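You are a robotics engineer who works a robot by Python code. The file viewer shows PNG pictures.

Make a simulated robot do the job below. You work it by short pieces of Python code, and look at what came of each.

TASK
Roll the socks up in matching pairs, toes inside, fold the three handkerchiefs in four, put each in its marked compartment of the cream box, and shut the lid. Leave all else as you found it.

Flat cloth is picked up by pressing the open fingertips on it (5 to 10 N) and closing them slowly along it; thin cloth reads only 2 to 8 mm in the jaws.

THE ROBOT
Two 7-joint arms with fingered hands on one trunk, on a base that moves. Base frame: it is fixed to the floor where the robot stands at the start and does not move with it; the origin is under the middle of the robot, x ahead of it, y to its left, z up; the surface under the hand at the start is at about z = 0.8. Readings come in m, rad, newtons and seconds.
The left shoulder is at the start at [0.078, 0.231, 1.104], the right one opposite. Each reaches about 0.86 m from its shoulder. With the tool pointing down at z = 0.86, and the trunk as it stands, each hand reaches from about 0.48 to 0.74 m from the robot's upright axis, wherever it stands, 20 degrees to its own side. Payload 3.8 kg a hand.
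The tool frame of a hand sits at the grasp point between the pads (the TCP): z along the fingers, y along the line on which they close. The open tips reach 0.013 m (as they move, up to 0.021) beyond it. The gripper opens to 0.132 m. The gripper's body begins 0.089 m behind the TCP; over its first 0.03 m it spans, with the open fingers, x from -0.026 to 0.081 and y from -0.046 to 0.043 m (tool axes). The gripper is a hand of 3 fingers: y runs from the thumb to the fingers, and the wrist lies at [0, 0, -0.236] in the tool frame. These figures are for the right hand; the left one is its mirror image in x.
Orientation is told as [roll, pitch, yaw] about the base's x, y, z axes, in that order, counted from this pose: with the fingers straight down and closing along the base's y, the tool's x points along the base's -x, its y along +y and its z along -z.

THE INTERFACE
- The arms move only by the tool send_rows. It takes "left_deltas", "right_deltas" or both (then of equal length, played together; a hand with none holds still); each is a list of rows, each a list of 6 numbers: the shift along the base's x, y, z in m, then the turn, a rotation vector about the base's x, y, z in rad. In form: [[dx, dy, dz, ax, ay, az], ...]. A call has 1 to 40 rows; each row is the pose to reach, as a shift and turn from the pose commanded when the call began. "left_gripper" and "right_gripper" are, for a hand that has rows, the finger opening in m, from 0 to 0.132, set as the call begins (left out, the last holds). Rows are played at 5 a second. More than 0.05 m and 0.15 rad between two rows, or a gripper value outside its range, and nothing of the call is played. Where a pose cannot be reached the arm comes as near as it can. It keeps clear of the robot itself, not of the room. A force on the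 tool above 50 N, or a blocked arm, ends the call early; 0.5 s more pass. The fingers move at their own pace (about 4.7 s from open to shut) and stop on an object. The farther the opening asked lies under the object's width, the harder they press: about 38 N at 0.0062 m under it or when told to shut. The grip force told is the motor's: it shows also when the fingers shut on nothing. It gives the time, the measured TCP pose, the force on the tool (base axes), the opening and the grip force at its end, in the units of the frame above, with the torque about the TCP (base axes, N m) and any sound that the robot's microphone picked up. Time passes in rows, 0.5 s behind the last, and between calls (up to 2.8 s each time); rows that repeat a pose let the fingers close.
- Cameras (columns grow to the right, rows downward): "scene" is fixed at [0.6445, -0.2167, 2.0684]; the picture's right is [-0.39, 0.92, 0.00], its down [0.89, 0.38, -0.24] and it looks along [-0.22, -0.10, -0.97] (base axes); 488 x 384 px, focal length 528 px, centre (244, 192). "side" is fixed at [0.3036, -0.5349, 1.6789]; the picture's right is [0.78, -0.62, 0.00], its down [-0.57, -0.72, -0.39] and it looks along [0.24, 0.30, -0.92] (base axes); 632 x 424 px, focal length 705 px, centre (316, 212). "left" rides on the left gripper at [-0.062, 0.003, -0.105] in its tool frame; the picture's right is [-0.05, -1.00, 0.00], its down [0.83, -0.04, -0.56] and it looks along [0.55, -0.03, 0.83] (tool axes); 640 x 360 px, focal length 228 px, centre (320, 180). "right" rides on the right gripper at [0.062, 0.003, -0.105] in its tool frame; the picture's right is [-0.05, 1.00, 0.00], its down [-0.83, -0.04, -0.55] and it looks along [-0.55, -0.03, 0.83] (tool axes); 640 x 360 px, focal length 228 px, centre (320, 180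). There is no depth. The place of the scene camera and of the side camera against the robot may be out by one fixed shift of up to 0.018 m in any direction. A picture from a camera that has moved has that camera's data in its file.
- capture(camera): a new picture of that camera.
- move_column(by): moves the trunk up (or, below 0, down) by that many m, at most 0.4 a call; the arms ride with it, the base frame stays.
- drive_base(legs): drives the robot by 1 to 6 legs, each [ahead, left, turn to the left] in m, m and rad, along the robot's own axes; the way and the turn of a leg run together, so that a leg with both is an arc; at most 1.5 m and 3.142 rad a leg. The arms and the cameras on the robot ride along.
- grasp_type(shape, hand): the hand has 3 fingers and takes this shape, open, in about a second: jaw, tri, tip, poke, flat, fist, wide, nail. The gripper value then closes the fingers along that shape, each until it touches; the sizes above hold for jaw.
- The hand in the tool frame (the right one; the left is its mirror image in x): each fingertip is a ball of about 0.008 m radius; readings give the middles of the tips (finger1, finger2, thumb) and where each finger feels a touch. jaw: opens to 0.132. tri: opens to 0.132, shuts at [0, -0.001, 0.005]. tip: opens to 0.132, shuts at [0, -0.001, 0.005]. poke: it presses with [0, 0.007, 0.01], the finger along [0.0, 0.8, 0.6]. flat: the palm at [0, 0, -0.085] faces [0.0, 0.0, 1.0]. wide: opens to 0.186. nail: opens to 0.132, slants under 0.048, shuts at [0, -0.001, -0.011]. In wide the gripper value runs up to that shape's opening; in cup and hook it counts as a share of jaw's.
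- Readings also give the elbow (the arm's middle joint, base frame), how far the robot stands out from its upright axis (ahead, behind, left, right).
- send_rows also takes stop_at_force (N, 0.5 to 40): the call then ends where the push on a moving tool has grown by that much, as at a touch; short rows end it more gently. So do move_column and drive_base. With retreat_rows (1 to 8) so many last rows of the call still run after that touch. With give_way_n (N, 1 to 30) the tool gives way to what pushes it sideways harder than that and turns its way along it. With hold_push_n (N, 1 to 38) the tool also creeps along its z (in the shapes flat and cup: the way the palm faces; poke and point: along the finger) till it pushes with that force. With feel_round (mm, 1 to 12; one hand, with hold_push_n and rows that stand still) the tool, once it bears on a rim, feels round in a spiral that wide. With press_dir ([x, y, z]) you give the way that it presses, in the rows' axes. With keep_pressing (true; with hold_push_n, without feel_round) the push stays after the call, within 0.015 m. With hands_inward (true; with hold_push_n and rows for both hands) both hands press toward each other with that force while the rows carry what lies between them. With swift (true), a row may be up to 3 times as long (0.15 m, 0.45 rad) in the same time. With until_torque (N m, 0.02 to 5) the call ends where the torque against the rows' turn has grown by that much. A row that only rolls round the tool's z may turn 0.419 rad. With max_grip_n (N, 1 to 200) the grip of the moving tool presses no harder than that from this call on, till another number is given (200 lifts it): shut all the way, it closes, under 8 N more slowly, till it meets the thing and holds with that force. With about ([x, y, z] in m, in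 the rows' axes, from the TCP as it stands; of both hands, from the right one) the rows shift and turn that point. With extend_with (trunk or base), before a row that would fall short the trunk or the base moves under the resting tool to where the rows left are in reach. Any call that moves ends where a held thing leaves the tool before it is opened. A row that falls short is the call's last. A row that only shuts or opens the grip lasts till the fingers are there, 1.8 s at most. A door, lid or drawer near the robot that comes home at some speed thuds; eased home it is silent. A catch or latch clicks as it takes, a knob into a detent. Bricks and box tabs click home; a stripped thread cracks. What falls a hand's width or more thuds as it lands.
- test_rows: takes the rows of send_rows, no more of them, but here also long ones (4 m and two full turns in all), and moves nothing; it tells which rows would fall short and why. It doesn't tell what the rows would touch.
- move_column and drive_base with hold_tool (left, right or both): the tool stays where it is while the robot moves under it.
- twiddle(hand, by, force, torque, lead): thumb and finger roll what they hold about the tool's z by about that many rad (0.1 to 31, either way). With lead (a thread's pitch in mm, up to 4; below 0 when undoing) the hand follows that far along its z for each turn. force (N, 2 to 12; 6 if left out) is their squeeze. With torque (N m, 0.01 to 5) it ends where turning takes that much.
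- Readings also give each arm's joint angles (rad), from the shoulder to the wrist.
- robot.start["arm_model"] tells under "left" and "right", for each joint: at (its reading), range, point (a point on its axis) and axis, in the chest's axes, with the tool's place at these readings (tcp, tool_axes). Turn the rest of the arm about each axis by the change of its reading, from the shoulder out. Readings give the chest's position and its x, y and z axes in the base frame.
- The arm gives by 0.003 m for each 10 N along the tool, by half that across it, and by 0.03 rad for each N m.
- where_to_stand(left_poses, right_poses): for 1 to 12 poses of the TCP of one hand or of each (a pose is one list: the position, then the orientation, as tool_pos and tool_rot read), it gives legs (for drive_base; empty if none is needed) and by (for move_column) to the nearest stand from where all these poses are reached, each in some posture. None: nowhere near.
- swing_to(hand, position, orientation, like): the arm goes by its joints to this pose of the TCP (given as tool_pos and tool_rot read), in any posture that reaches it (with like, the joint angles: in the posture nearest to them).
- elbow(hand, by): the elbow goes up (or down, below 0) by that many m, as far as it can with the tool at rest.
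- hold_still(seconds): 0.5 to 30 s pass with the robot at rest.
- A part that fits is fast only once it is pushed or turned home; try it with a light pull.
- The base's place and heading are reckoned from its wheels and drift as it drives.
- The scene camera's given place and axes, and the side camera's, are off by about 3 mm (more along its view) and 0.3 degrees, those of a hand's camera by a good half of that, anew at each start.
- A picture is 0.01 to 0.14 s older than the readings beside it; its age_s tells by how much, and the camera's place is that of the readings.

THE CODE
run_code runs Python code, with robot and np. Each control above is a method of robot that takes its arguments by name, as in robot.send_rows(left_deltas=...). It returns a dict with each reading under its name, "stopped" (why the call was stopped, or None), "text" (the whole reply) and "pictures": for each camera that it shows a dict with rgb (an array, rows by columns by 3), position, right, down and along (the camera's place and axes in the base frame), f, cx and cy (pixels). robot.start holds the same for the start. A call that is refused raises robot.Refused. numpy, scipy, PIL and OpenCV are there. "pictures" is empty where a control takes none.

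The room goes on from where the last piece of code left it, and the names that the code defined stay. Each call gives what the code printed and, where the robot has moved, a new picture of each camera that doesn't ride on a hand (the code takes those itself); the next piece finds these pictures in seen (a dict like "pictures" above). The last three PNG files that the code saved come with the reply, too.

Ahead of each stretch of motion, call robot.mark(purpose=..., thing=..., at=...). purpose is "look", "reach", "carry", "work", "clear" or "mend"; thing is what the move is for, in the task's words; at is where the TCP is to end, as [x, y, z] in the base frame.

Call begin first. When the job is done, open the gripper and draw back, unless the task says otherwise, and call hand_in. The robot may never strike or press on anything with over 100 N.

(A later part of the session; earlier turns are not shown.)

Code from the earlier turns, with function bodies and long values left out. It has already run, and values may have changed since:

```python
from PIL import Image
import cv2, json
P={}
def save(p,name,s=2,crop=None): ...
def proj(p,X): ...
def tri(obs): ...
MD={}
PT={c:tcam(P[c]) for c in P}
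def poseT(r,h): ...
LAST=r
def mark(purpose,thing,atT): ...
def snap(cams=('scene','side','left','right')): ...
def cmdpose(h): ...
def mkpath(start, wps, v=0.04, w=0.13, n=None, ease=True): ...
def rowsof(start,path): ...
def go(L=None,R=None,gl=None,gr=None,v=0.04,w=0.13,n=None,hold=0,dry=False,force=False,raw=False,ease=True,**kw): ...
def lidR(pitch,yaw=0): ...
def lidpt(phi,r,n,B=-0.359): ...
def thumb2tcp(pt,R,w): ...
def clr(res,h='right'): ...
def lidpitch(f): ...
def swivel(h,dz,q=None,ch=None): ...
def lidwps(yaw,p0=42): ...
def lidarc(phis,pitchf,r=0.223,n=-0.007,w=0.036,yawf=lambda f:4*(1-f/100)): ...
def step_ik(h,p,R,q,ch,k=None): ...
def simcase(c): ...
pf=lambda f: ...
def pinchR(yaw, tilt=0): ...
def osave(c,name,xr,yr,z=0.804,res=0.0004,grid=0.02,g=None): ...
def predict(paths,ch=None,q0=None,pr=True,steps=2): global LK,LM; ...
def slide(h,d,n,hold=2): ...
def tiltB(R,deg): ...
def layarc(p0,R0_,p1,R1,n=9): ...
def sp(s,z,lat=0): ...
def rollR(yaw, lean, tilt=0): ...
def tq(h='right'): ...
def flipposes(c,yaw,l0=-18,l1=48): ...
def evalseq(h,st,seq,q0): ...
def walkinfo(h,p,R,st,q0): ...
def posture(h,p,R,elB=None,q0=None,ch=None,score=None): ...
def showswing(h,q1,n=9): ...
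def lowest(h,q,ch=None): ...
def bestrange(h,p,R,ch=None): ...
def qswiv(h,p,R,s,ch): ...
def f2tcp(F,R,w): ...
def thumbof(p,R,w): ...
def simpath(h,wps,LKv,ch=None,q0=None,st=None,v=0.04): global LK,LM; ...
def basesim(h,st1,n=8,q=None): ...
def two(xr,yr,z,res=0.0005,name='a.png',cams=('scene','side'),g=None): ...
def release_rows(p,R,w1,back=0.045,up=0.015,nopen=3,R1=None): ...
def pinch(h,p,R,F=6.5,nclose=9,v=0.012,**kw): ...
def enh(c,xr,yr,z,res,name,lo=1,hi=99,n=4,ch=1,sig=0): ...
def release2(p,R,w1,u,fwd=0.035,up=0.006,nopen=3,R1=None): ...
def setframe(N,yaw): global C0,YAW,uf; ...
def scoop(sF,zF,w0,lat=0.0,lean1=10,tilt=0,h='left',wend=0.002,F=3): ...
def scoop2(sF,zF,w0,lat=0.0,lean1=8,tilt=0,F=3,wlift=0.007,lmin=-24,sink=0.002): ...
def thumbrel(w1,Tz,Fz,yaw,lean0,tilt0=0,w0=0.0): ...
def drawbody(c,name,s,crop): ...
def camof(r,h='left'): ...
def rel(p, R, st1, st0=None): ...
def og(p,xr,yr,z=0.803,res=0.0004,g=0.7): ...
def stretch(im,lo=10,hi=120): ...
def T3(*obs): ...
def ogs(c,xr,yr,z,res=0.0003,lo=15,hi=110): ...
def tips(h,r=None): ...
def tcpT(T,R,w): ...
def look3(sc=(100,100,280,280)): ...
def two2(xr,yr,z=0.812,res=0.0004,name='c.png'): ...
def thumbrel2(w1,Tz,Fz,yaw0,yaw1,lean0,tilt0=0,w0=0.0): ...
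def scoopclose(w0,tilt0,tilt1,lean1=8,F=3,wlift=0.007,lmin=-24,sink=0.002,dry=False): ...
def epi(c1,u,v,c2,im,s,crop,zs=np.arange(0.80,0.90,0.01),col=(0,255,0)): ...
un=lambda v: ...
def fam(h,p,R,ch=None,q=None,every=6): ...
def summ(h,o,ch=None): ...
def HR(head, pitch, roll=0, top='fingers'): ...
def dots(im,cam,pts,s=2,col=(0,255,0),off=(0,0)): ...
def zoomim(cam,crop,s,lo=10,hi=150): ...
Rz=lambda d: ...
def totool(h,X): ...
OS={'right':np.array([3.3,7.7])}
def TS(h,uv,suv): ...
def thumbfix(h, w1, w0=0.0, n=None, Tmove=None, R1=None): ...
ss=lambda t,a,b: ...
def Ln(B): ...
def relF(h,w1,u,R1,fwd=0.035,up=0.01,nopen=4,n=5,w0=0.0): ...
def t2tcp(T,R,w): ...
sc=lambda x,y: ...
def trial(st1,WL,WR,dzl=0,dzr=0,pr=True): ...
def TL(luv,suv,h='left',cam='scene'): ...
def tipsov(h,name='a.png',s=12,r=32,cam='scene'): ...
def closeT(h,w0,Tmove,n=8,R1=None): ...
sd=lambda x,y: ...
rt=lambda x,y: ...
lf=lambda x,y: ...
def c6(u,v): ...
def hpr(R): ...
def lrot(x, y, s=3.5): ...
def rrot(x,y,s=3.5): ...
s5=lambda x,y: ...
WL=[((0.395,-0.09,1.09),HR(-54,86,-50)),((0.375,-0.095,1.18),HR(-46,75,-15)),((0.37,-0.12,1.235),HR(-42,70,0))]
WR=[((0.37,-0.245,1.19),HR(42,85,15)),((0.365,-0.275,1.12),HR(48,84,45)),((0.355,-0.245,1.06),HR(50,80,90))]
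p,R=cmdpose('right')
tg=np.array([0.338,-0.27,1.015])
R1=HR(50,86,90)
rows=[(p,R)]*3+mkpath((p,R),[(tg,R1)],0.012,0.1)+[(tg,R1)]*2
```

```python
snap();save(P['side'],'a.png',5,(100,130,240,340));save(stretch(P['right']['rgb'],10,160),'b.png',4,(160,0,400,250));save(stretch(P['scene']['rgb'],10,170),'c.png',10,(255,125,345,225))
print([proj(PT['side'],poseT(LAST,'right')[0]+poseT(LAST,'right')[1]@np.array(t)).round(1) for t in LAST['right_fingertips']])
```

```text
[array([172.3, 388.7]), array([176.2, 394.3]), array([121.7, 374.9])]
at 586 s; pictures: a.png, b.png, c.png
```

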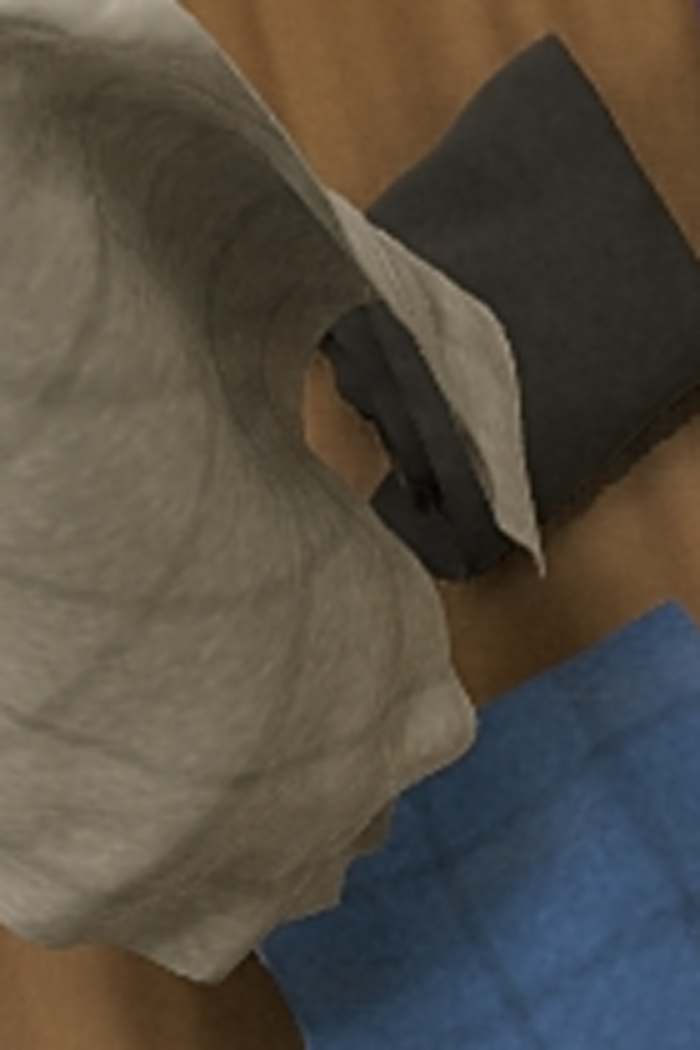

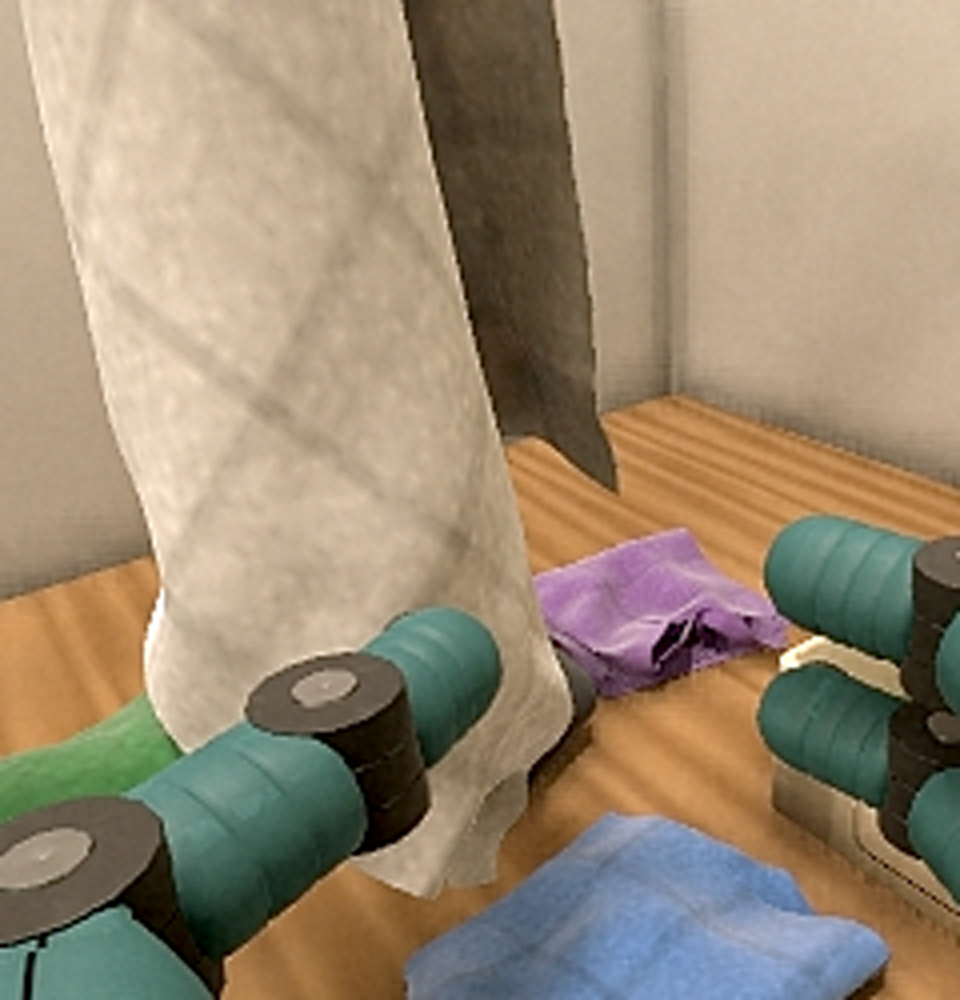

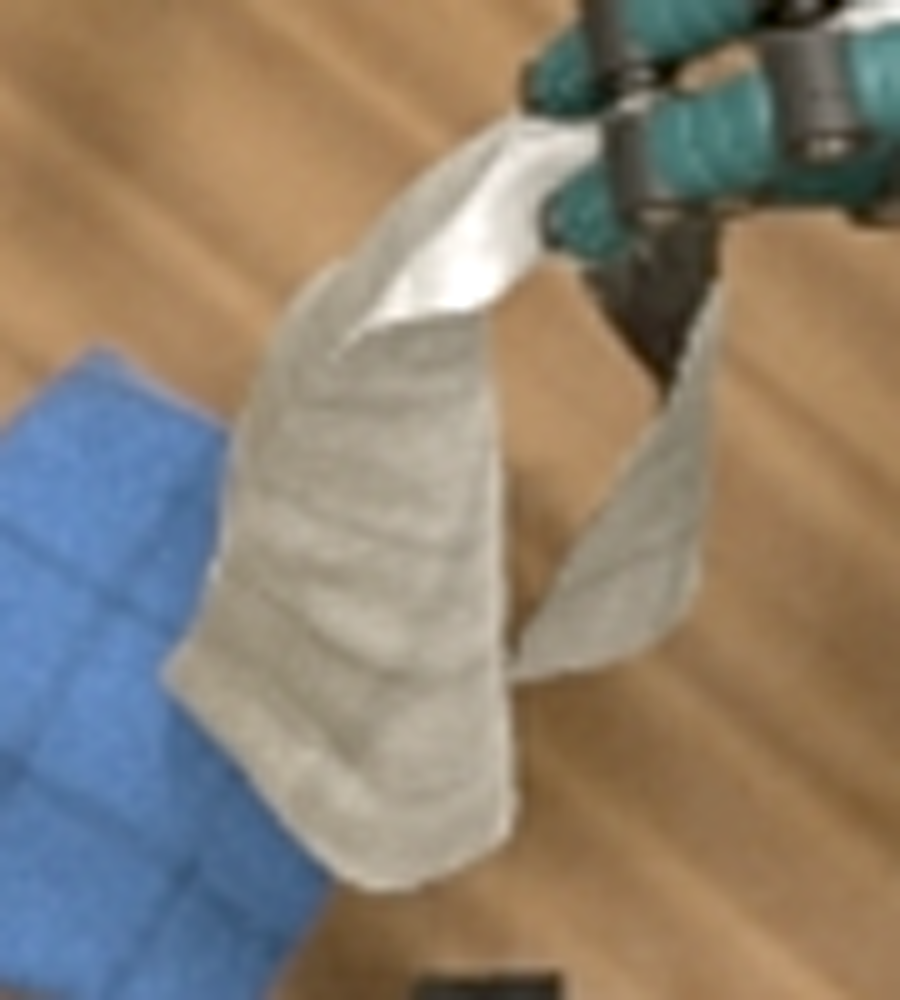

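```python
sd=lambda x,y:(100+(x+.5)/5-.5,130+(y+.5)/5-.5)
rc=lambda x,y:(160+(x+.5)/4-.5,(y+.5)/4-.5)
sc=lambda x,y:(255+(x+.5)/10-.5,125+(y+.5)/10-.5)
OS['right']=np.array([-3.0,4.0])
print('X1');TS('right',rc(619,493),sd(544,577));TL(rc(619,493),sc(163,680),'right')
print(T3(('side',*sd(544,577)),('scene',*sc(163,680))))
print('bottom hem pt',T3(('side',*sd(505,335)),('scene',*sc(345,882))));TS('right',rc(540,435),sd(505,335))
print('bottom W1');TS('right',rc(430,898),sd(213,982));TS('right',rc(497,880),sd(340,903));TS('right',rc(572,715),sd(475,735))
PR0=dict(PT['right']);tipsov('right','a.png',cam='side',s=8,r=50)
```

```text
X1
[ 0.4312 -0.1443  0.972 ] [-1.3 -0.3] [-0.0326 -0.01    0.1592]
[ 0.4296 -0.147   0.9729] [-0.9 -0. ] tool [-0.0319 -0.0095  0.156 ]
(array([ 0.4368, -0.1479,  0.9893]), [array([2.2, 0.1]), array([ 0.9, -0.5])])
bottom hem pt (array([ 0.446 , -0.0915,  0.988 ]), [array([1.8, 0.1]), array([ 0.8, -0.4])])
[ 0.4413 -0.0883  0.9728] [-1.6 -0.4] [-0.0284 -0.0384  0.2083]
bottom W1
[ 0.3307 -0.1799  0.8995] [-1.3 -0.2] [-0.1111 -0.064   0.0723]
[ 0.3588 -0.1638  0.8725] [-0.5 -0.1] [-0.136  -0.053   0.1045]
[ 0.4029 -0.1486  0.9059] [-0.9 -0.2] [-0.1    -0.029   0.1422]
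at 586 s; pictures: a.png
```

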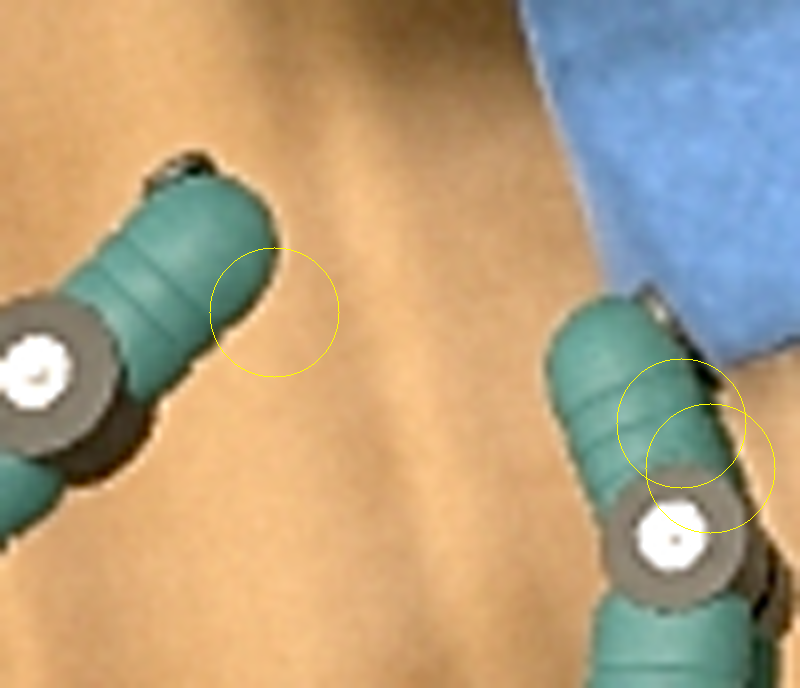

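```python
def ray(c,u,v):
    d=np.array(c['along'])+np.array(c['right'])*(u-c['cx'])/c['f']+np.array(c['down'])*(v-c['cy'])/c['f'];return np.array(c['position']),d/np.linalg.norm(d)
im=cv2.resize(stretch(P['side']['rgb'],40,150)[100:350,30:240],None,fx=4,fy=4,interpolation=cv2.INTER_CUBIC)
for uv,col in ((rc(262,392),(255,0,0)),(rc(460,543),(0,255,0)),(rc(375,195),(0,0,255)),(rc(497,425),(255,255,0)),(rc(465,290),(0,255,255))):
    o,d=ray(PT['right'],*uv)
    for t in np.arange(0.14,0.34,0.01):
        X=o+t*d;q=proj(PT['side'],X)-OS['right'];cv2.circle(im,(int((q[0]-30+.5)*4),int((q[1]-100+.5)*4)),3 if round(t*100)%5==0 else 1,col,-1)
    print(col,[(o+t*d).round(3).tolist() for t in (0.2,0.25,0.3)])
Image.fromarray(im).save('a.png')
```

```text
(255, 0, 0) [[0.332, -0.165, 1.03], [0.347, -0.119, 1.017], [0.361, -0.073, 1.003]]
(0, 255, 0) [[0.356, -0.188, 0.998], [0.377, -0.148, 0.976], [0.397, -0.107, 0.955]]
(0, 0, 255) [[0.361, -0.17, 1.06], [0.383, -0.125, 1.054], [0.404, -0.081, 1.048]]
(255, 255, 0) [[0.371, -0.186, 1.019], [0.394, -0.145, 1.002], [0.418, -0.104, 0.986]]
(0, 255, 255) [[0.372, -0.179, 1.043], [0.396, -0.136, 1.033], [0.42, -0.094, 1.023]]
at 586 s; pictures: a.png
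```

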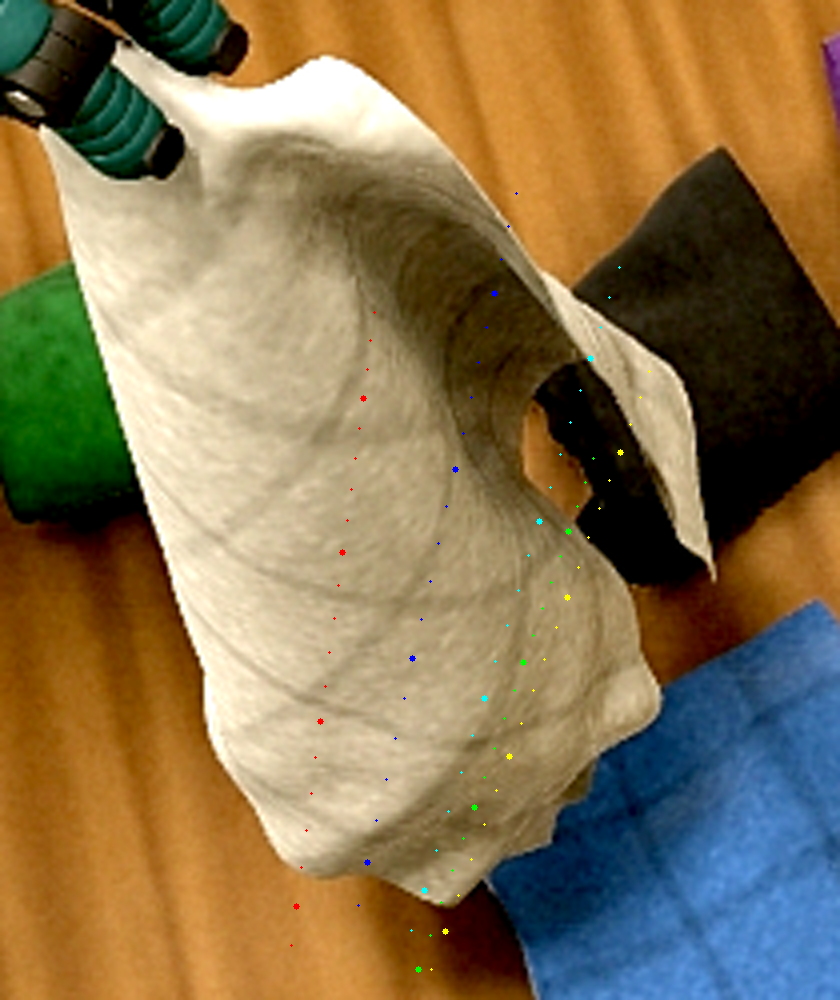

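```python
tg=np.array([0.343,-0.24,0.99])
mark('reach','white handkerchief second corner',(0.372,-0.153,0.987))
r=go(L=[((0.31,-0.12,1.235),HR(-60,70))],R=[(tg,HR(70,90,90))],gr=0.028,n=12,hold=2)
```

```text
pred left 14 rows; err 0.000 wallL 0.082 wallR 0.486 back 0.561 table 0.244 box 0.410 atlim [] el [0.054 0.208 1.092] q [ 1.29  0.43 -0.25  1.65  1.22 -1.25 -0.11]
 pred right 14 rows; err 0.000 wallL 0.571 wallR 0.088 back 0.548 table 0.114 box 0.192 atlim [] el [ 0.006 -0.317  0.935] q [ 0.83 -0.    0.89  1.39  1.17 -1.77  0.28]
 pred arms apart 0.272
t 589.1 stand [-0.25  -0.114  5.555] stopped: None
  L p [ 0.3096 -0.1205  1.2353] z [ 0.47 -0.81 -0.35] y [ 0.17 -0.3   0.94] w 0.0000 gf 14.9 F [-1.1  0.6 -0.1] el [0.055 0.209 1.094] q [ 1.29  0.43 -0.25  1.65  1.22 -1.25 -0.1 ]
  R p [ 0.3427 -0.24    0.9898] z [ 0.34  0.94 -0.  ] y [ 0.94 -0.34 -0.  ] w 0.0275 gf 0.1 F [-0.4 -0.3 -0.6] el [ 0.006 -0.319  0.934] q [ 0.82  0.    0.88  1.39  1.17 -1.77  0.29]
   > left_mean force: [-0.88, 0.88, 0.11]
   > right_mean force: [-0.68, -0.1, -0.59]
   > left joints allow a turn about the tool's z of: [2.967, -3.665]
   > right joints allow a turn about the tool's z of: [2.793, -3.316]
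   > stops so far: 2
at 589 s; pictures: scene, side
```

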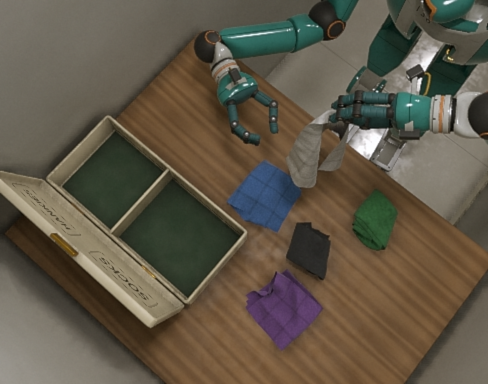

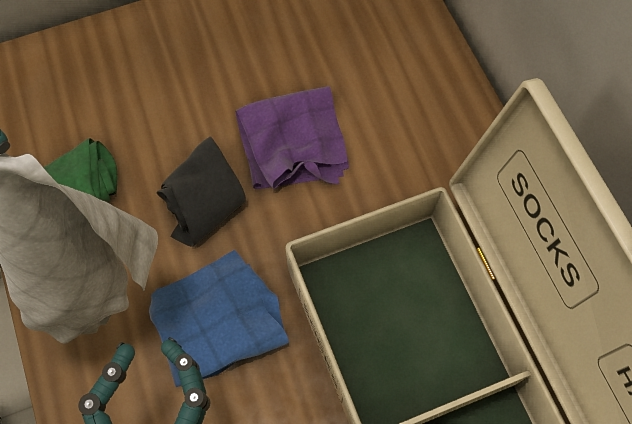

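```python
snap();save(P['side'],'a.png',3,(0,100,300,424));save(stretch(P['right']['rgb'],10,160),'b.png',4,(160,0,440,250));save(stretch(P['scene']['rgb'],10,170),'c.png',8,(230,80,350,210))
```

```text
at 590 s; pictures: a.png, b.png, c.png
```

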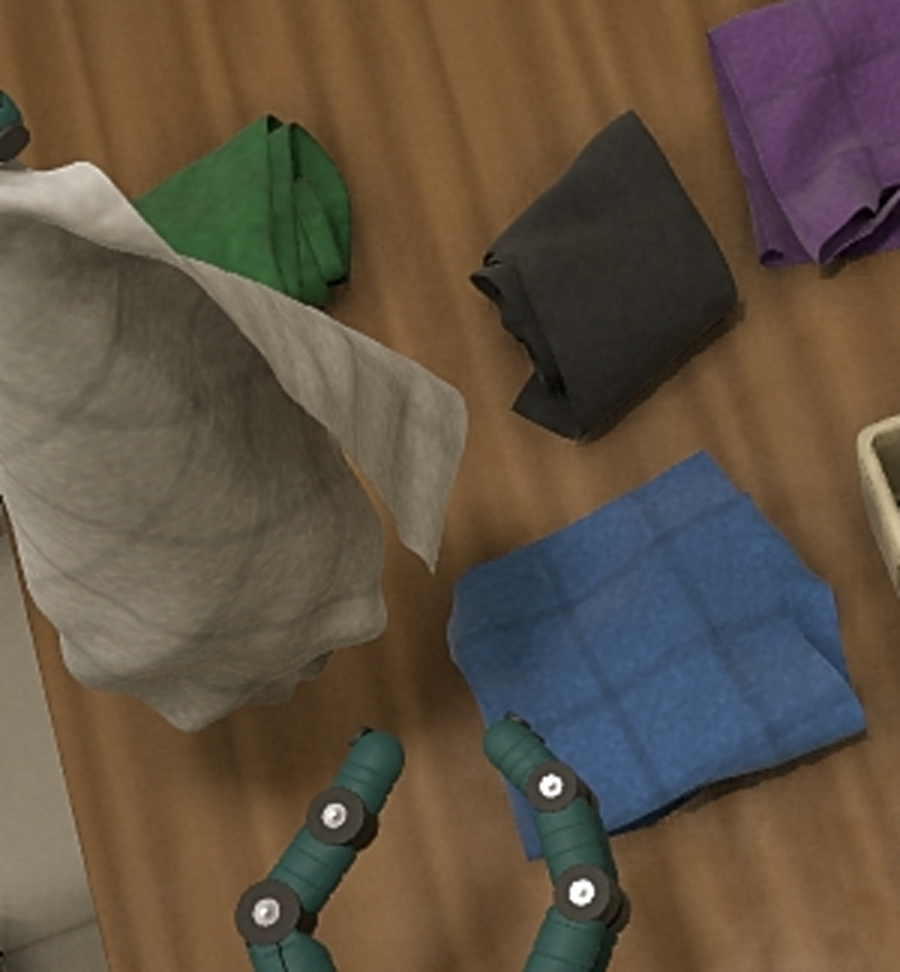

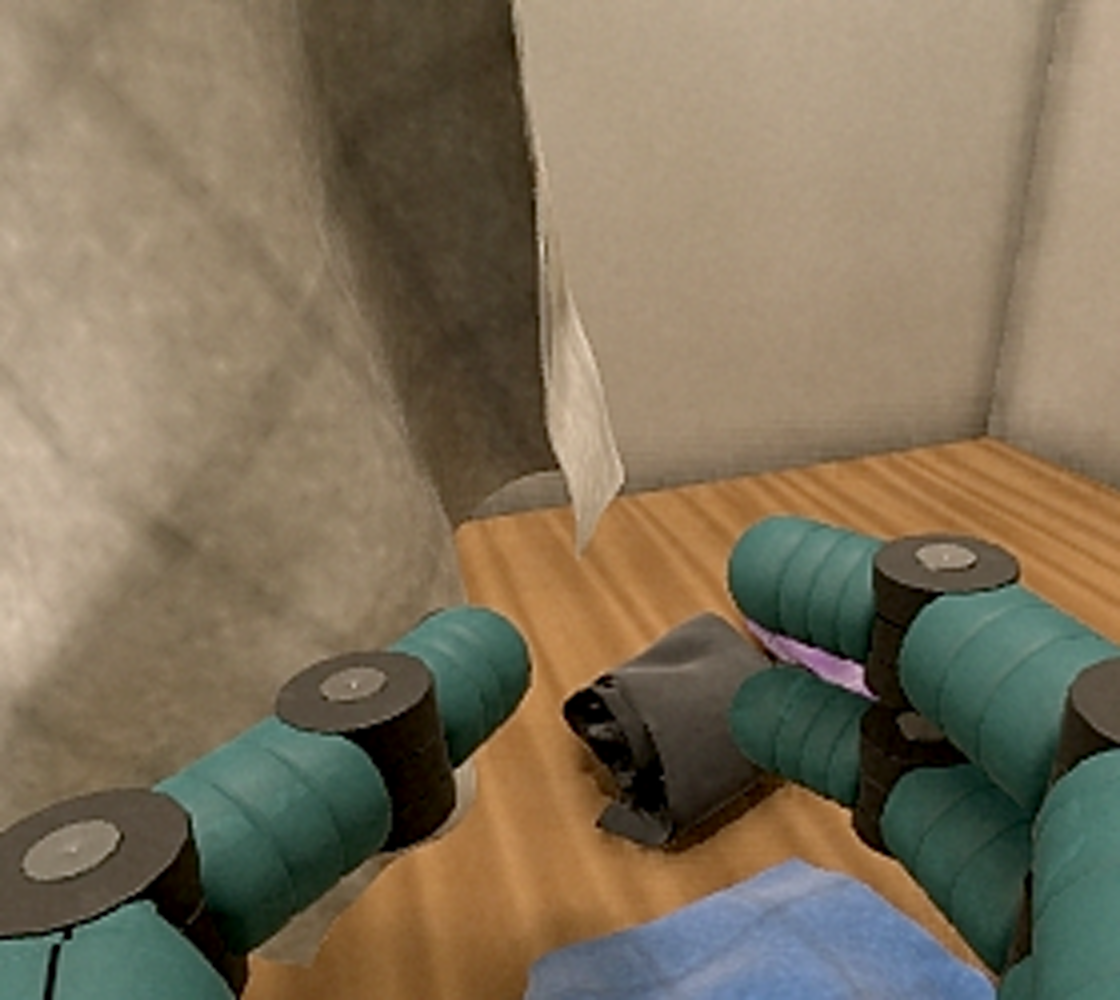

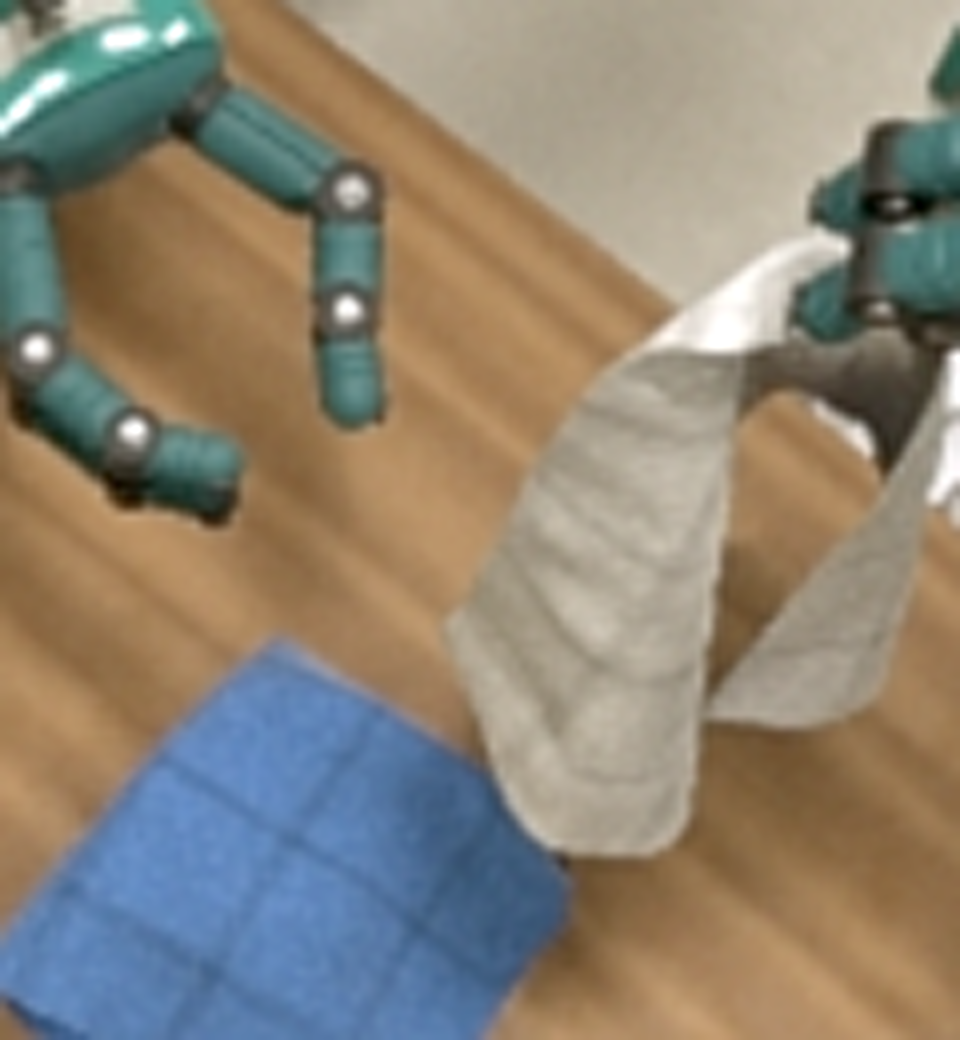

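```python
s3=lambda x,y:((x+.5)/3-.5,100+(y+.5)/3-.5)
p,R=poseT(LAST,'right');pr=[proj(PT['side'],p+R@np.array(t)) for t in LAST['right_fingertips']]
print(np.round(pr,1),s3(511,745),s3(376,757))
OS['right']=((pr[0]-s3(511,745))+(pr[2]-s3(376,757)))/2;print(OS['right'])
X1=TS('right',rc(581,560),s3(434,575));TL(rc(581,560),(230+443/8-.4,80+622/8-.4),'right')
TS('right',rc(625,482),s3(466,410));PR1=dict(PT['right'])
```

```text
[[168.  352.5]
 [174.2 357.9]
 [125.2 358.3]] (170.0, 348.0) (125.0, 352.0)
[-0.91504416  5.4216429 ]
[ 0.3543 -0.1706  0.9751] [0.3 0. ] [-0.0146 -0.0126  0.0692]
[ 0.3513 -0.1729  0.9771] [-2.6 -0.4] tool [-0.0126 -0.0147  0.066 ]
[ 0.382  -0.1143  0.9695] [-0.6 -0.1] [-0.02   -0.0057  0.1316]
at 590 s; pictures: none, as the robot has not moved
```

```python
tg=np.array([0.3655,-0.162,0.993])
r=go(R=[(tg+[-0.008,-0.03,0],HR(72,90,90)),(tg,HR(72,90,90))],v=0.018)
snap();save(P['side'],'a.png',4,(30,180,260,380));save(stretch(P['right']['rgb'],10,160),'b.png',4,(160,0,440,250))
```

```text
pred right 6 rows; err 0.000 wallL 0.575 wallR 0.095 back 0.521 table 0.114 box 0.170 atlim [] el [ 0.015 -0.285  0.949] q [ 0.9  -0.08  0.81  1.3   1.1  -1.65  0.24]
t 591.9 stand [-0.25  -0.114  5.555] stopped: None
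  L p [ 0.3097 -0.1207  1.2354] z [ 0.47 -0.81 -0.35] y [ 0.17 -0.3   0.94] w 0.0000 gf 14.7 F [-1.1  0.4 -0.1] el [0.055 0.209 1.094] q [ 1.29  0.43 -0.25  1.65  1.22 -1.25 -0.1 ]
  R p [ 0.3659 -0.1617  0.9934] z [ 0.31  0.95 -0.  ] y [ 0.95 -0.31 -0.  ] w 0.0275 gf 0.0 F [-0.6 -0.4 -0.5] el [ 0.014 -0.286  0.948] q [ 0.89 -0.08  0.79  1.31  1.1  -1.64  0.24]
   > right joints allow a turn about the tool's z of: [3.142, -3.316]
   > stops so far: 2
at 592 s; pictures: scene, side, a.png, b.png
```

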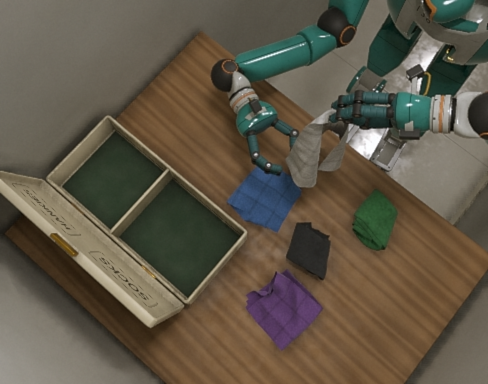

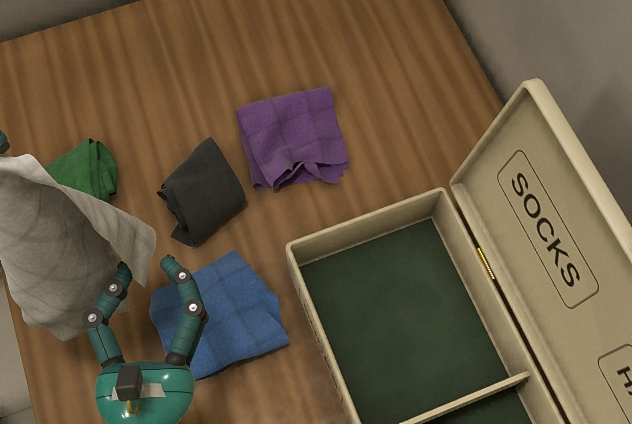

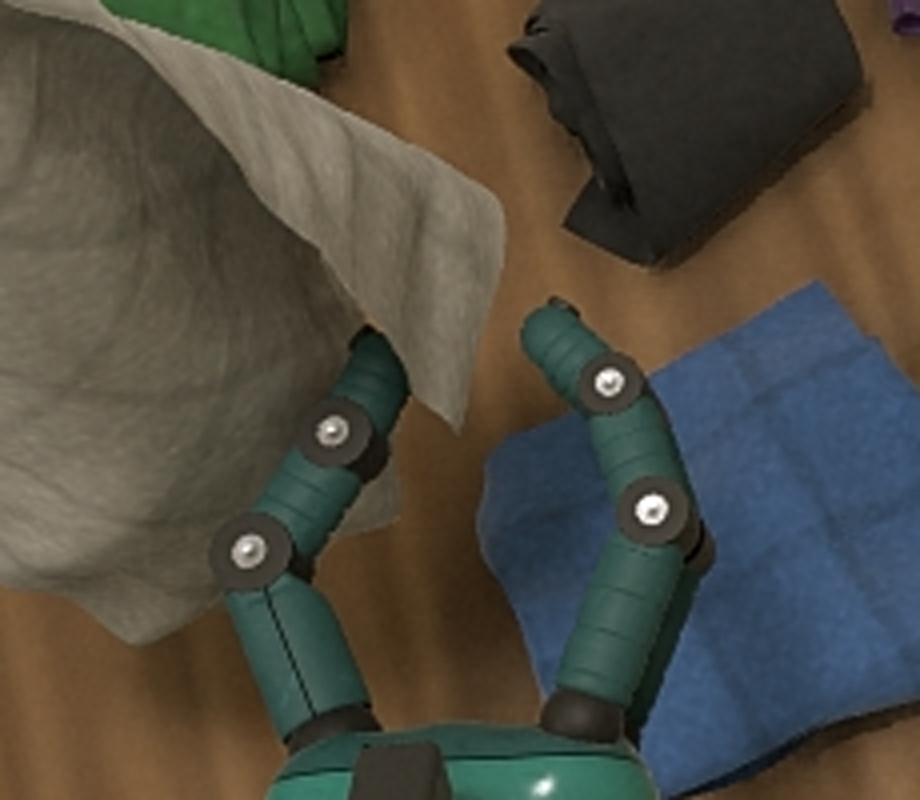

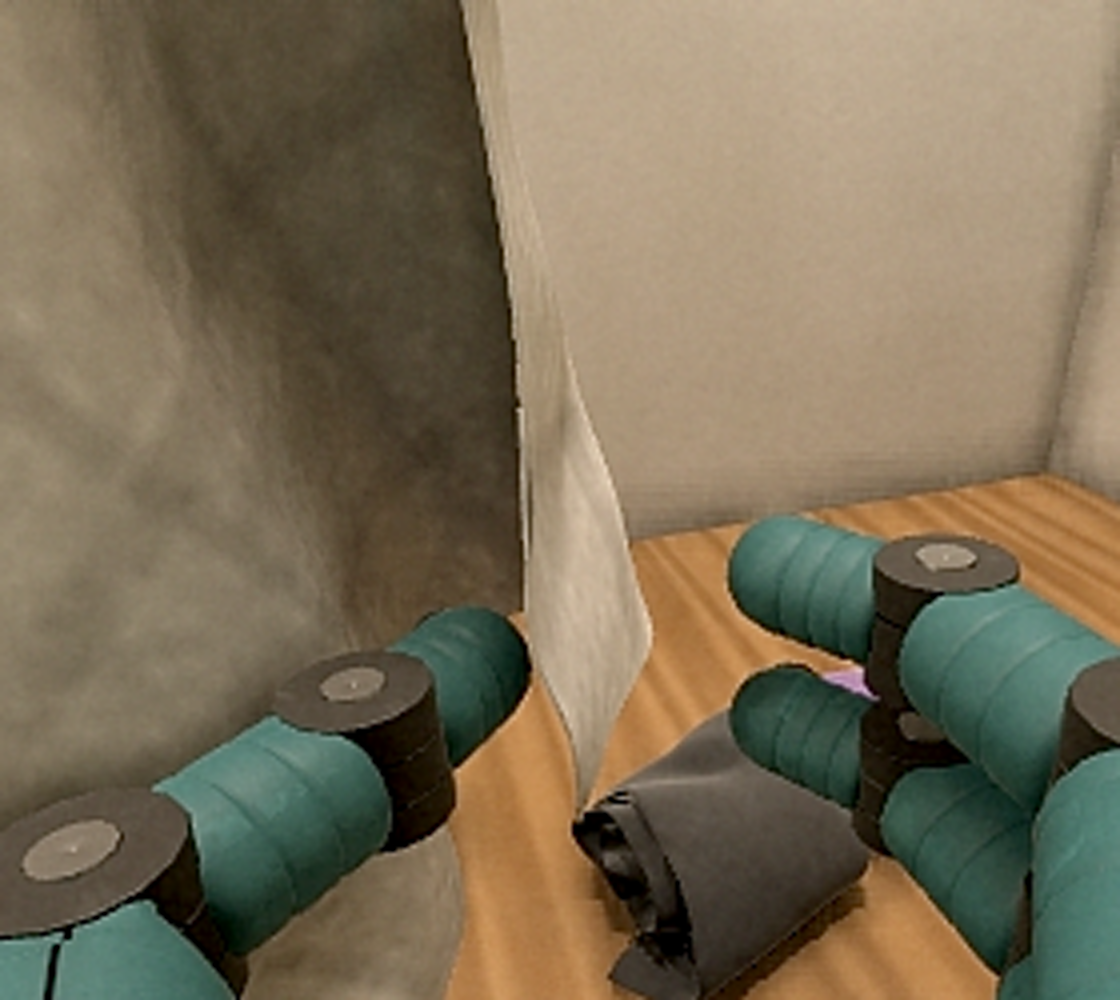

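```python
X,e=tri([(PT['right'],*rc(581,822)),(PR1,*rc(581,560))]);print(X,e,totool('right',X))
TS('right',rc(581,822),(30+458/4-.4,180+437/4-.4))
```

```text
[ 0.35470837 -0.16664054  0.9735241 ] [array([0.6, 0. ]), array([-0.4, -0.1])] [-0.0199 -0.0091 -0.0082]
[ 0.3545 -0.1675  0.9742] [0.6 0.1] [-0.0192 -0.009  -0.009 ]
at 592 s; pictures: none, as the robot has not moved
```

```python
p,R=cmdpose('right')
r=go(R=[(p+R@np.array([-0.001,-0.005,0.003]),R)],gr=0.0,n=8,max_grip_n=15);print(tips('right'))
snap();save(P['side'],'a.png',4,(30,180,260,380));save(stretch(P['right']['rgb'],10,160),'b.png',4,(160,0,440,250))
```

```text
pred right 8 rows; err 0.000 wallL 0.573 wallR 0.164 back 0.522 table 0.117 box 0.170 atlim [] el [ 0.01  -0.283  0.945] q [ 0.88 -0.09  0.79  1.33  1.1  -1.64  0.25]
t 595.3 stand [-0.25  -0.114  5.555] stopped: None
  L p [ 0.3096 -0.1206  1.2354] z [ 0.47 -0.81 -0.35] y [ 0.17 -0.3   0.94] w 0.0000 gf 15.0 F [-1.2  0.5 -0.1] el [0.055 0.209 1.094] q [ 1.29  0.43 -0.25  1.65  1.22 -1.25 -0.1 ]
  R p [ 0.3621 -0.1574  0.992 ] z [ 0.31  0.95 -0.  ] y [ 0.95 -0.31 -0.  ] w 0.0000 gf 15.1 F [-0.4 -0.3 -0.4] el [ 0.009 -0.282  0.945] q [ 0.88 -0.09  0.79  1.33  1.1  -1.64  0.25]
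   > right joints allow a turn about the tool's z of: [3.142, -3.316]
   > stops so far: 2
['right_fingertips: [[0.0121, 0.0035, 0.0058], [-0.0122, 0.0018, 0.0066], [-0.0003, -0.0057, 0.0043]]']
at 596 s; pictures: scene, side, a.png, b.png
```

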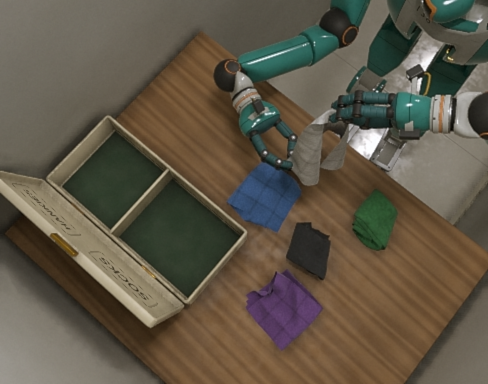

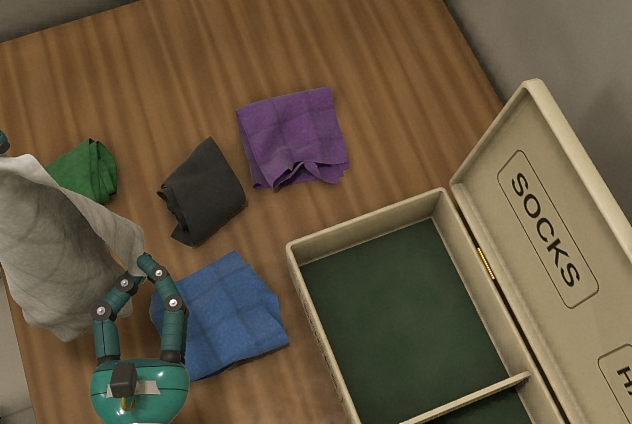

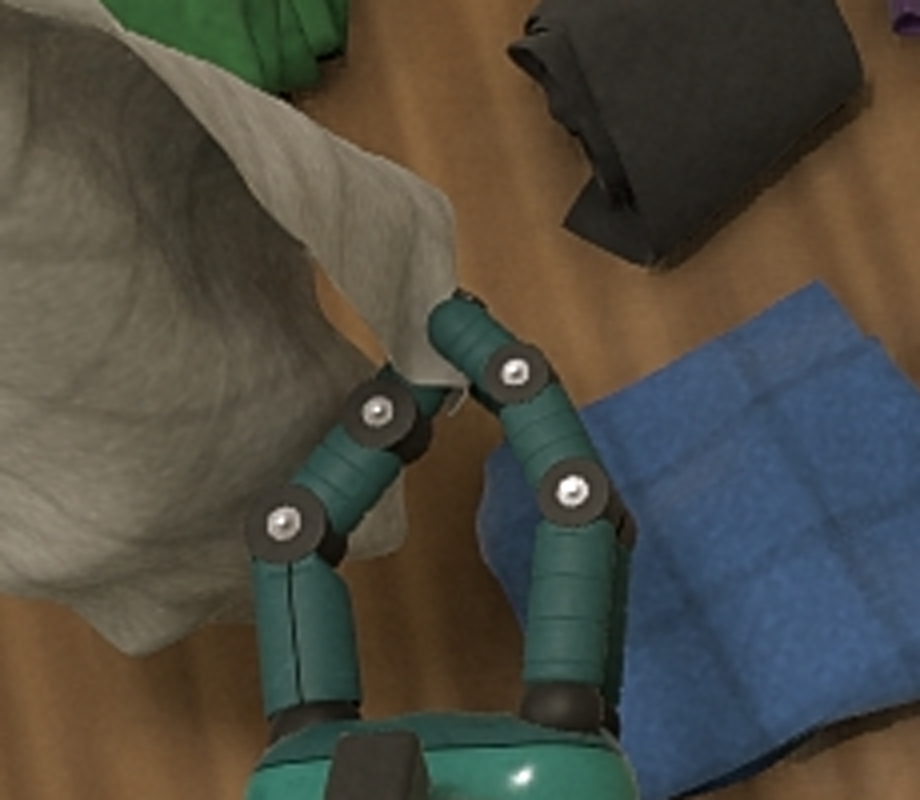

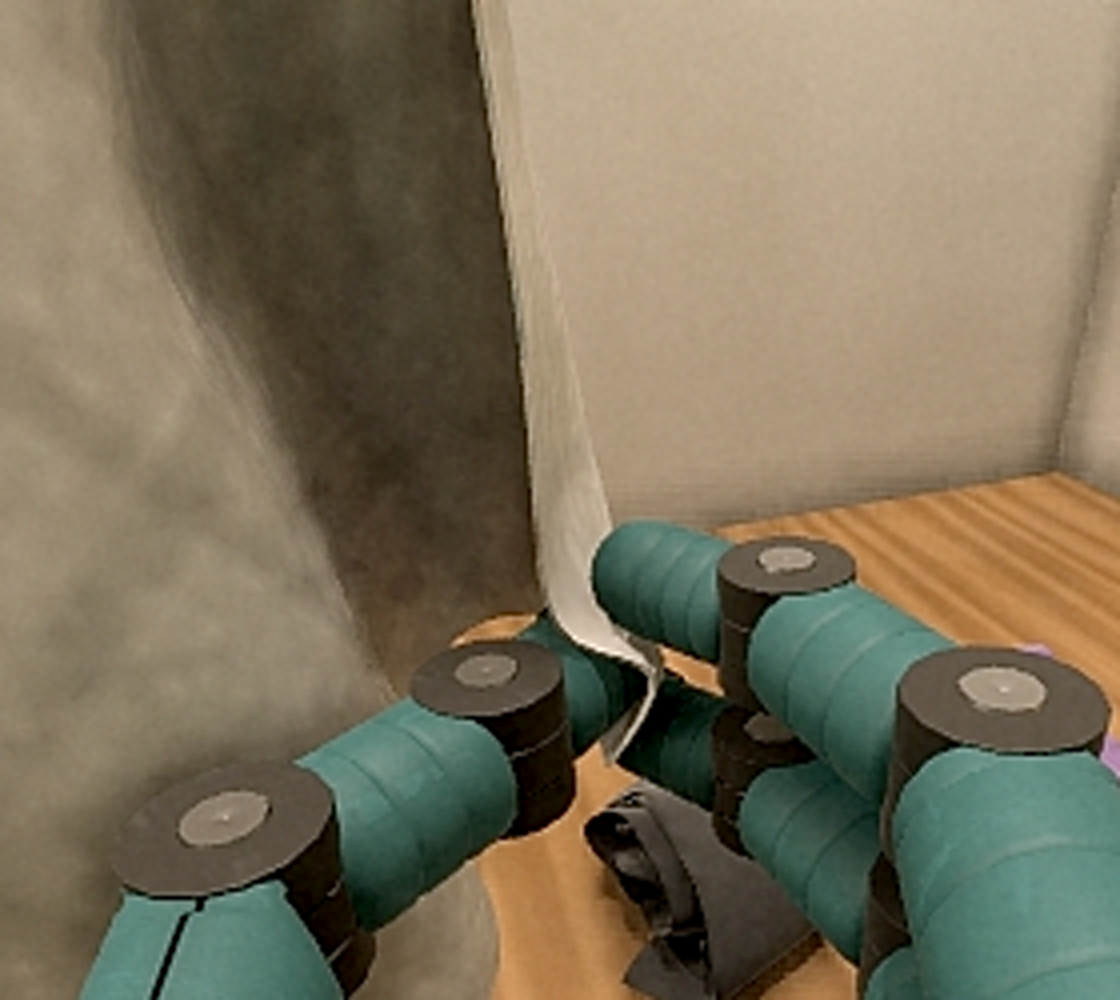

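```python
print(MD['right']['rng'].T)
def FA(E,Bl,Br,hr,hl=-52,dAl=0.02,dAr=-0.02):
    prof=[(0.0,1.13),(0.0,1.10),(-0.02,1.055),(-0.065,1.015),(-0.12,0.975),(-0.16,0.95),(-0.125,0.92),(-0.075,0.885),(-0.03,0.845),(-0.015,0.826)]
    pl=[55,55,55,58,60,60,58,55,50,48];pr=[55,55,58,62,65,65,48,28,8,0];fl_=[1,1,1,1,.5,0,0,0,0,0]
    WL=[((E+a+dAl*f,Bl,z),HR(hl,p)) for (a,z),p,f in zip(prof,pl,fl_)]
    WR=[((E+a+dAr*f,Br,z),HR(h,p)) for (a,z),p,f,h in zip(prof,pr,fl_,hr)]
    return WL,WR
def chk(o):
    C=np.array([x[3][0] for x in o]);rad=o[0][3][1];return 'wallR %.3f'%(C[...,1]-rad+0.605).min()
for name,st,args in (('front',(-0.30,-0.114,5.555),(0.325,-0.06,-0.31,[30,30,30,30,30,30,25,15,5,0])),
                     ('right',(-0.25,-0.114,5.555),(0.36,-0.275,-0.525,[-5]*10)),
                     ('right2',(-0.27,-0.114,5.555),(0.35,-0.275,-0.525,[-10]*10))):
    WL,WR=FA(*args);print(name)
    o=trial(st,[((0.33,WL[0][0][1]*.5-0.06,1.2),HR(-55,62))]+WL,[((0.36,-0.3 if name=='front' else -0.36,1.06),HR(45,70,45))]+WR);print('   ',chk(o['right']))
```

```text
[[-1.15192 -0.40143 -2.56563  0.03491 -2.86234 -2.00713 -3.00197]
 [ 2.96706  2.56563  2.56563  2.51327  2.86234  2.00713  3.00197]]
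front
  l dz 0 sw0 35 False err 0.0002 elB 0.201..0.273 sw 41 q2min 0.35 q4 1.22..2.05 q6 -1.29..-0.93 q7 -0.50..-0.11 qend [ 0.89  0.35 -0.54  1.22  1.04 -0.93 -0.5 ] tb 0.051 box 0.253
  r dz 0 sw0 -29 True err 0.0002 elB -0.420..-0.294 sw 7 q2min -0.06 q4 0.98..2.38 q6 -1.92..-1.40 q7 -0.39..0.23 qend [ 1.04  0.22  0.17  0.98  0.12 -1.86  0.13] tb 0.087 box 0.169
    wallR 0.084
right
  l dz 0 sw0 35 True err 0.0002 elB 0.068..0.195 sw 46 q2min -0.01 q4 0.88..1.81 q6 -1.25..-0.72 q7 -0.13..0.31 qend [ 1.16 -0.01 -0.84  0.88  0.84 -0.72 -0.13] tb 0.051 box 0.180
  r dz 0 sw0 -29 False err 0.0002 elB -0.504..-0.291 sw 18 q2min -0.07 q4 0.87..2.37 q6 -1.86..-1.27 q7 -0.11..0.25 qend [ 0.94  0.59  0.22  0.87  0.32 -1.8  -0.08] tb 0.087 box 0.135
    wallR 0.007
right2
  l dz 0 sw0 35 True err 0.0000 elB 0.059..0.194 sw 46 q2min -0.04 q4 0.80..1.78 q6 -1.25..-0.70 q7 -0.19..0.28 qend [ 1.19 -0.04 -0.81  0.8   0.88 -0.7  -0.19] tb 0.051 box 0.190
  r dz 0 sw0 -29 False err 0.0001 elB -0.497..-0.292 sw 17 q2min -0.07 q4 0.78..2.37 q6 -1.84..-1.24 q7 -0.01..0.24 qend [ 0.99  0.59  0.23  0.78  0.3  -1.76 -0.01] tb 0.087 box 0.145
    wallR 0.015
at 596 s; pictures: none, as the robot has not moved
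```

```python
def chk(o):
    C=np.array([x[3][0] for x in o]);rad=o[0][3][1];D=C[...,1]-rad+0.605;i=np.unravel_index(D.argmin(),D.shape);return 'wallR %.3f row %d/%d sph %d'%(D.min(),i[0],len(o),i[1])
for name,st,args in (('front',(-0.30,-0.114,5.555),(0.325,-0.10,-0.35,[30,30,30,30,30,30,25,15,5,0])),
                     ('front25',(-0.25,-0.114,5.555),(0.325,-0.09,-0.34,[35,35,40,45,50,52,40,20,5,0])),
                     ('right',(-0.25,-0.114,5.555),(0.37,-0.265,-0.515,[-15]*10)),
                     ('right2',(-0.25,-0.114,5.555),(0.37,-0.265,-0.515,[-25]*7+[-15,-10,-5]))):
    WL,WR=FA(*args);print(name)
    o=trial(st,[((0.33,WL[0][0][1]*.5-0.06,1.2),HR(-55,62))]+WL,[((0.36,-0.3 if 'front' in name else -0.36,1.06),HR(45 if 'front' in name else 25,70,45))]+WR);print('   ',chk(o['right']))
```

```text
front
  l dz 0 sw0 35 True err 0.0002 elB 0.186..0.251 sw 42 q2min 0.30 q4 1.19..2.03 q6 -1.26..-0.89 q7 -0.42..-0.02 qend [ 0.94  0.3  -0.61  1.19  0.99 -0.89 -0.42] tb 0.051 box 0.236
  r dz 0 sw0 -29 True err 0.0002 elB -0.441..-0.293 sw 8 q2min -0.06 q4 0.99..2.35 q6 -1.92..-1.45 q7 -0.48..0.23 qend [ 1.02  0.28  0.19  0.99  0.14 -1.87  0.07] tb 0.087 box 0.169
    wallR 0.085 row 9/30 sph 3
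front25
  l dz 0 sw0 35 False err 0.0002 elB 0.210..0.270 sw 43 q2min 0.39 q4 1.47..2.21 q6 -1.32..-0.94 q7 -0.28..0.05 qend [ 0.81  0.39 -0.63  1.47  0.9  -0.94 -0.28] tb 0.051 box 0.240
  r dz 0 sw0 -29 True err 0.0002 elB -0.444..-0.290 sw 22 q2min -0.08 q4 1.31..2.30 q6 -1.99..-1.65 q7 -0.73..0.28 qend [ 0.85  0.38 -0.03  1.31  0.41 -1.98  0.28] tb 0.087 box 0.169
    wallR 0.043 row 18/31 sph 3
right
  l dz 0 sw0 35 True err 0.0002 elB 0.069..0.195 sw 46 q2min -0.01 q4 0.84..1.79 q6 -1.26..-0.71 q7 -0.19..0.27 qend [ 1.17 -0.01 -0.81  0.84  0.88 -0.71 -0.19] tb 0.051 box 0.170
  r dz 0 sw0 -29 True err 0.0002 elB -0.475..-0.286 sw 13 q2min -0.09 q4 0.81..2.40 q6 -1.86..-1.27 q7 0.07..0.30 qend [ 0.99  0.55  0.28  0.81  0.23 -1.78  0.07] tb 0.087 box 0.126
    wallR 0.035 row 30/31 sph 3
right2
  l dz 0 sw0 35 True err 0.0002 elB 0.069..0.195 sw 46 q2min -0.01 q4 0.84..1.79 q6 -1.26..-0.71 q7 -0.19..0.27 qend [ 1.17 -0.01 -0.81  0.84  0.88 -0.71 -0.19] tb 0.051 box 0.170
  r dz 0 sw0 -29 True err 0.0001 elB -0.475..-0.287 sw 18 q2min -0.09 q4 0.81..2.42 q6 -1.87..-1.31 q7 -0.07..0.41 qend [ 0.98  0.58  0.21  0.81  0.32 -1.77 -0.07] tb 0.087 box 0.126
    wallR 0.035 row 31/32 sph 3
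at 596 s; pictures: none, as the robot has not moved
```

```python
WL=[((0.33,-0.135,1.235),HR(-58,68)),((0.36,-0.18,1.215),HR(-55,62)),((0.39,-0.27,1.17),HR(-52,56))]
WR=[((0.37,-0.27,1.05),HR(48,78,55)),((0.365,-0.40,1.13),HR(12,68,20)),((0.355,-0.51,1.17),HR(-15,64,0))]
res=go(L=WL,R=WR,v=0.025,w=0.11,dry=True)
sl,sr=cmdpose('left'),cmdpose('right');N=len(res['left'])
pl=mkpath(sl,WL,0.025,0.11,N);pr=mkpath(sr,WR,0.025,0.11,N)
print([round(float(np.linalg.norm(a[0]-b[0])),3) for a,b in zip(pl,pr)]);print(summ('right',res['right']),summ('left',res['left']))
```

```text
pred left 20 rows; err 0.000 wallL 0.084 wallR 0.345 back 0.519 table 0.248 box 0.344 atlim [] el [0.075 0.068 1.168] q [ 1.63  0.09 -0.5   0.97  0.98 -1.12 -0.06]
 pred right 20 rows; err 0.000 wallL 0.575 wallR 0.074 back 0.527 table 0.121 box 0.177 atlim [] el [ 0.04  -0.46   0.995] q [ 0.86  0.52  0.43  2.03  0.12 -1.76  0.12]
 pred arms apart 0.132
[0.248, 0.242, 0.235, 0.228, 0.22, 0.211, 0.203, 0.195, 0.188, 0.182, 0.178, 0.176, 0.177, 0.181, 0.187, 0.197, 0.209, 0.222, 0.235, 0.243]
err 0.0002 elB -0.460..-0.285 sw 8 q2min -0.09 q4 1.37..2.07 q6 -1.76..-1.58 q7 0.11..0.24 qend [ 0.86  0.52  0.43  2.03  0.12 -1.76  0.12] err 0.0001 elB 0.068..0.206 sw 45 q2min 0.09 q4 0.97..1.63 q6 -1.25..-1.12 q7 -0.10..-0.06 qend [ 1.63  0.09 -0.5   0.97  0.98 -1.12 -0.06]
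at 596 s; pictures: scene, side
```

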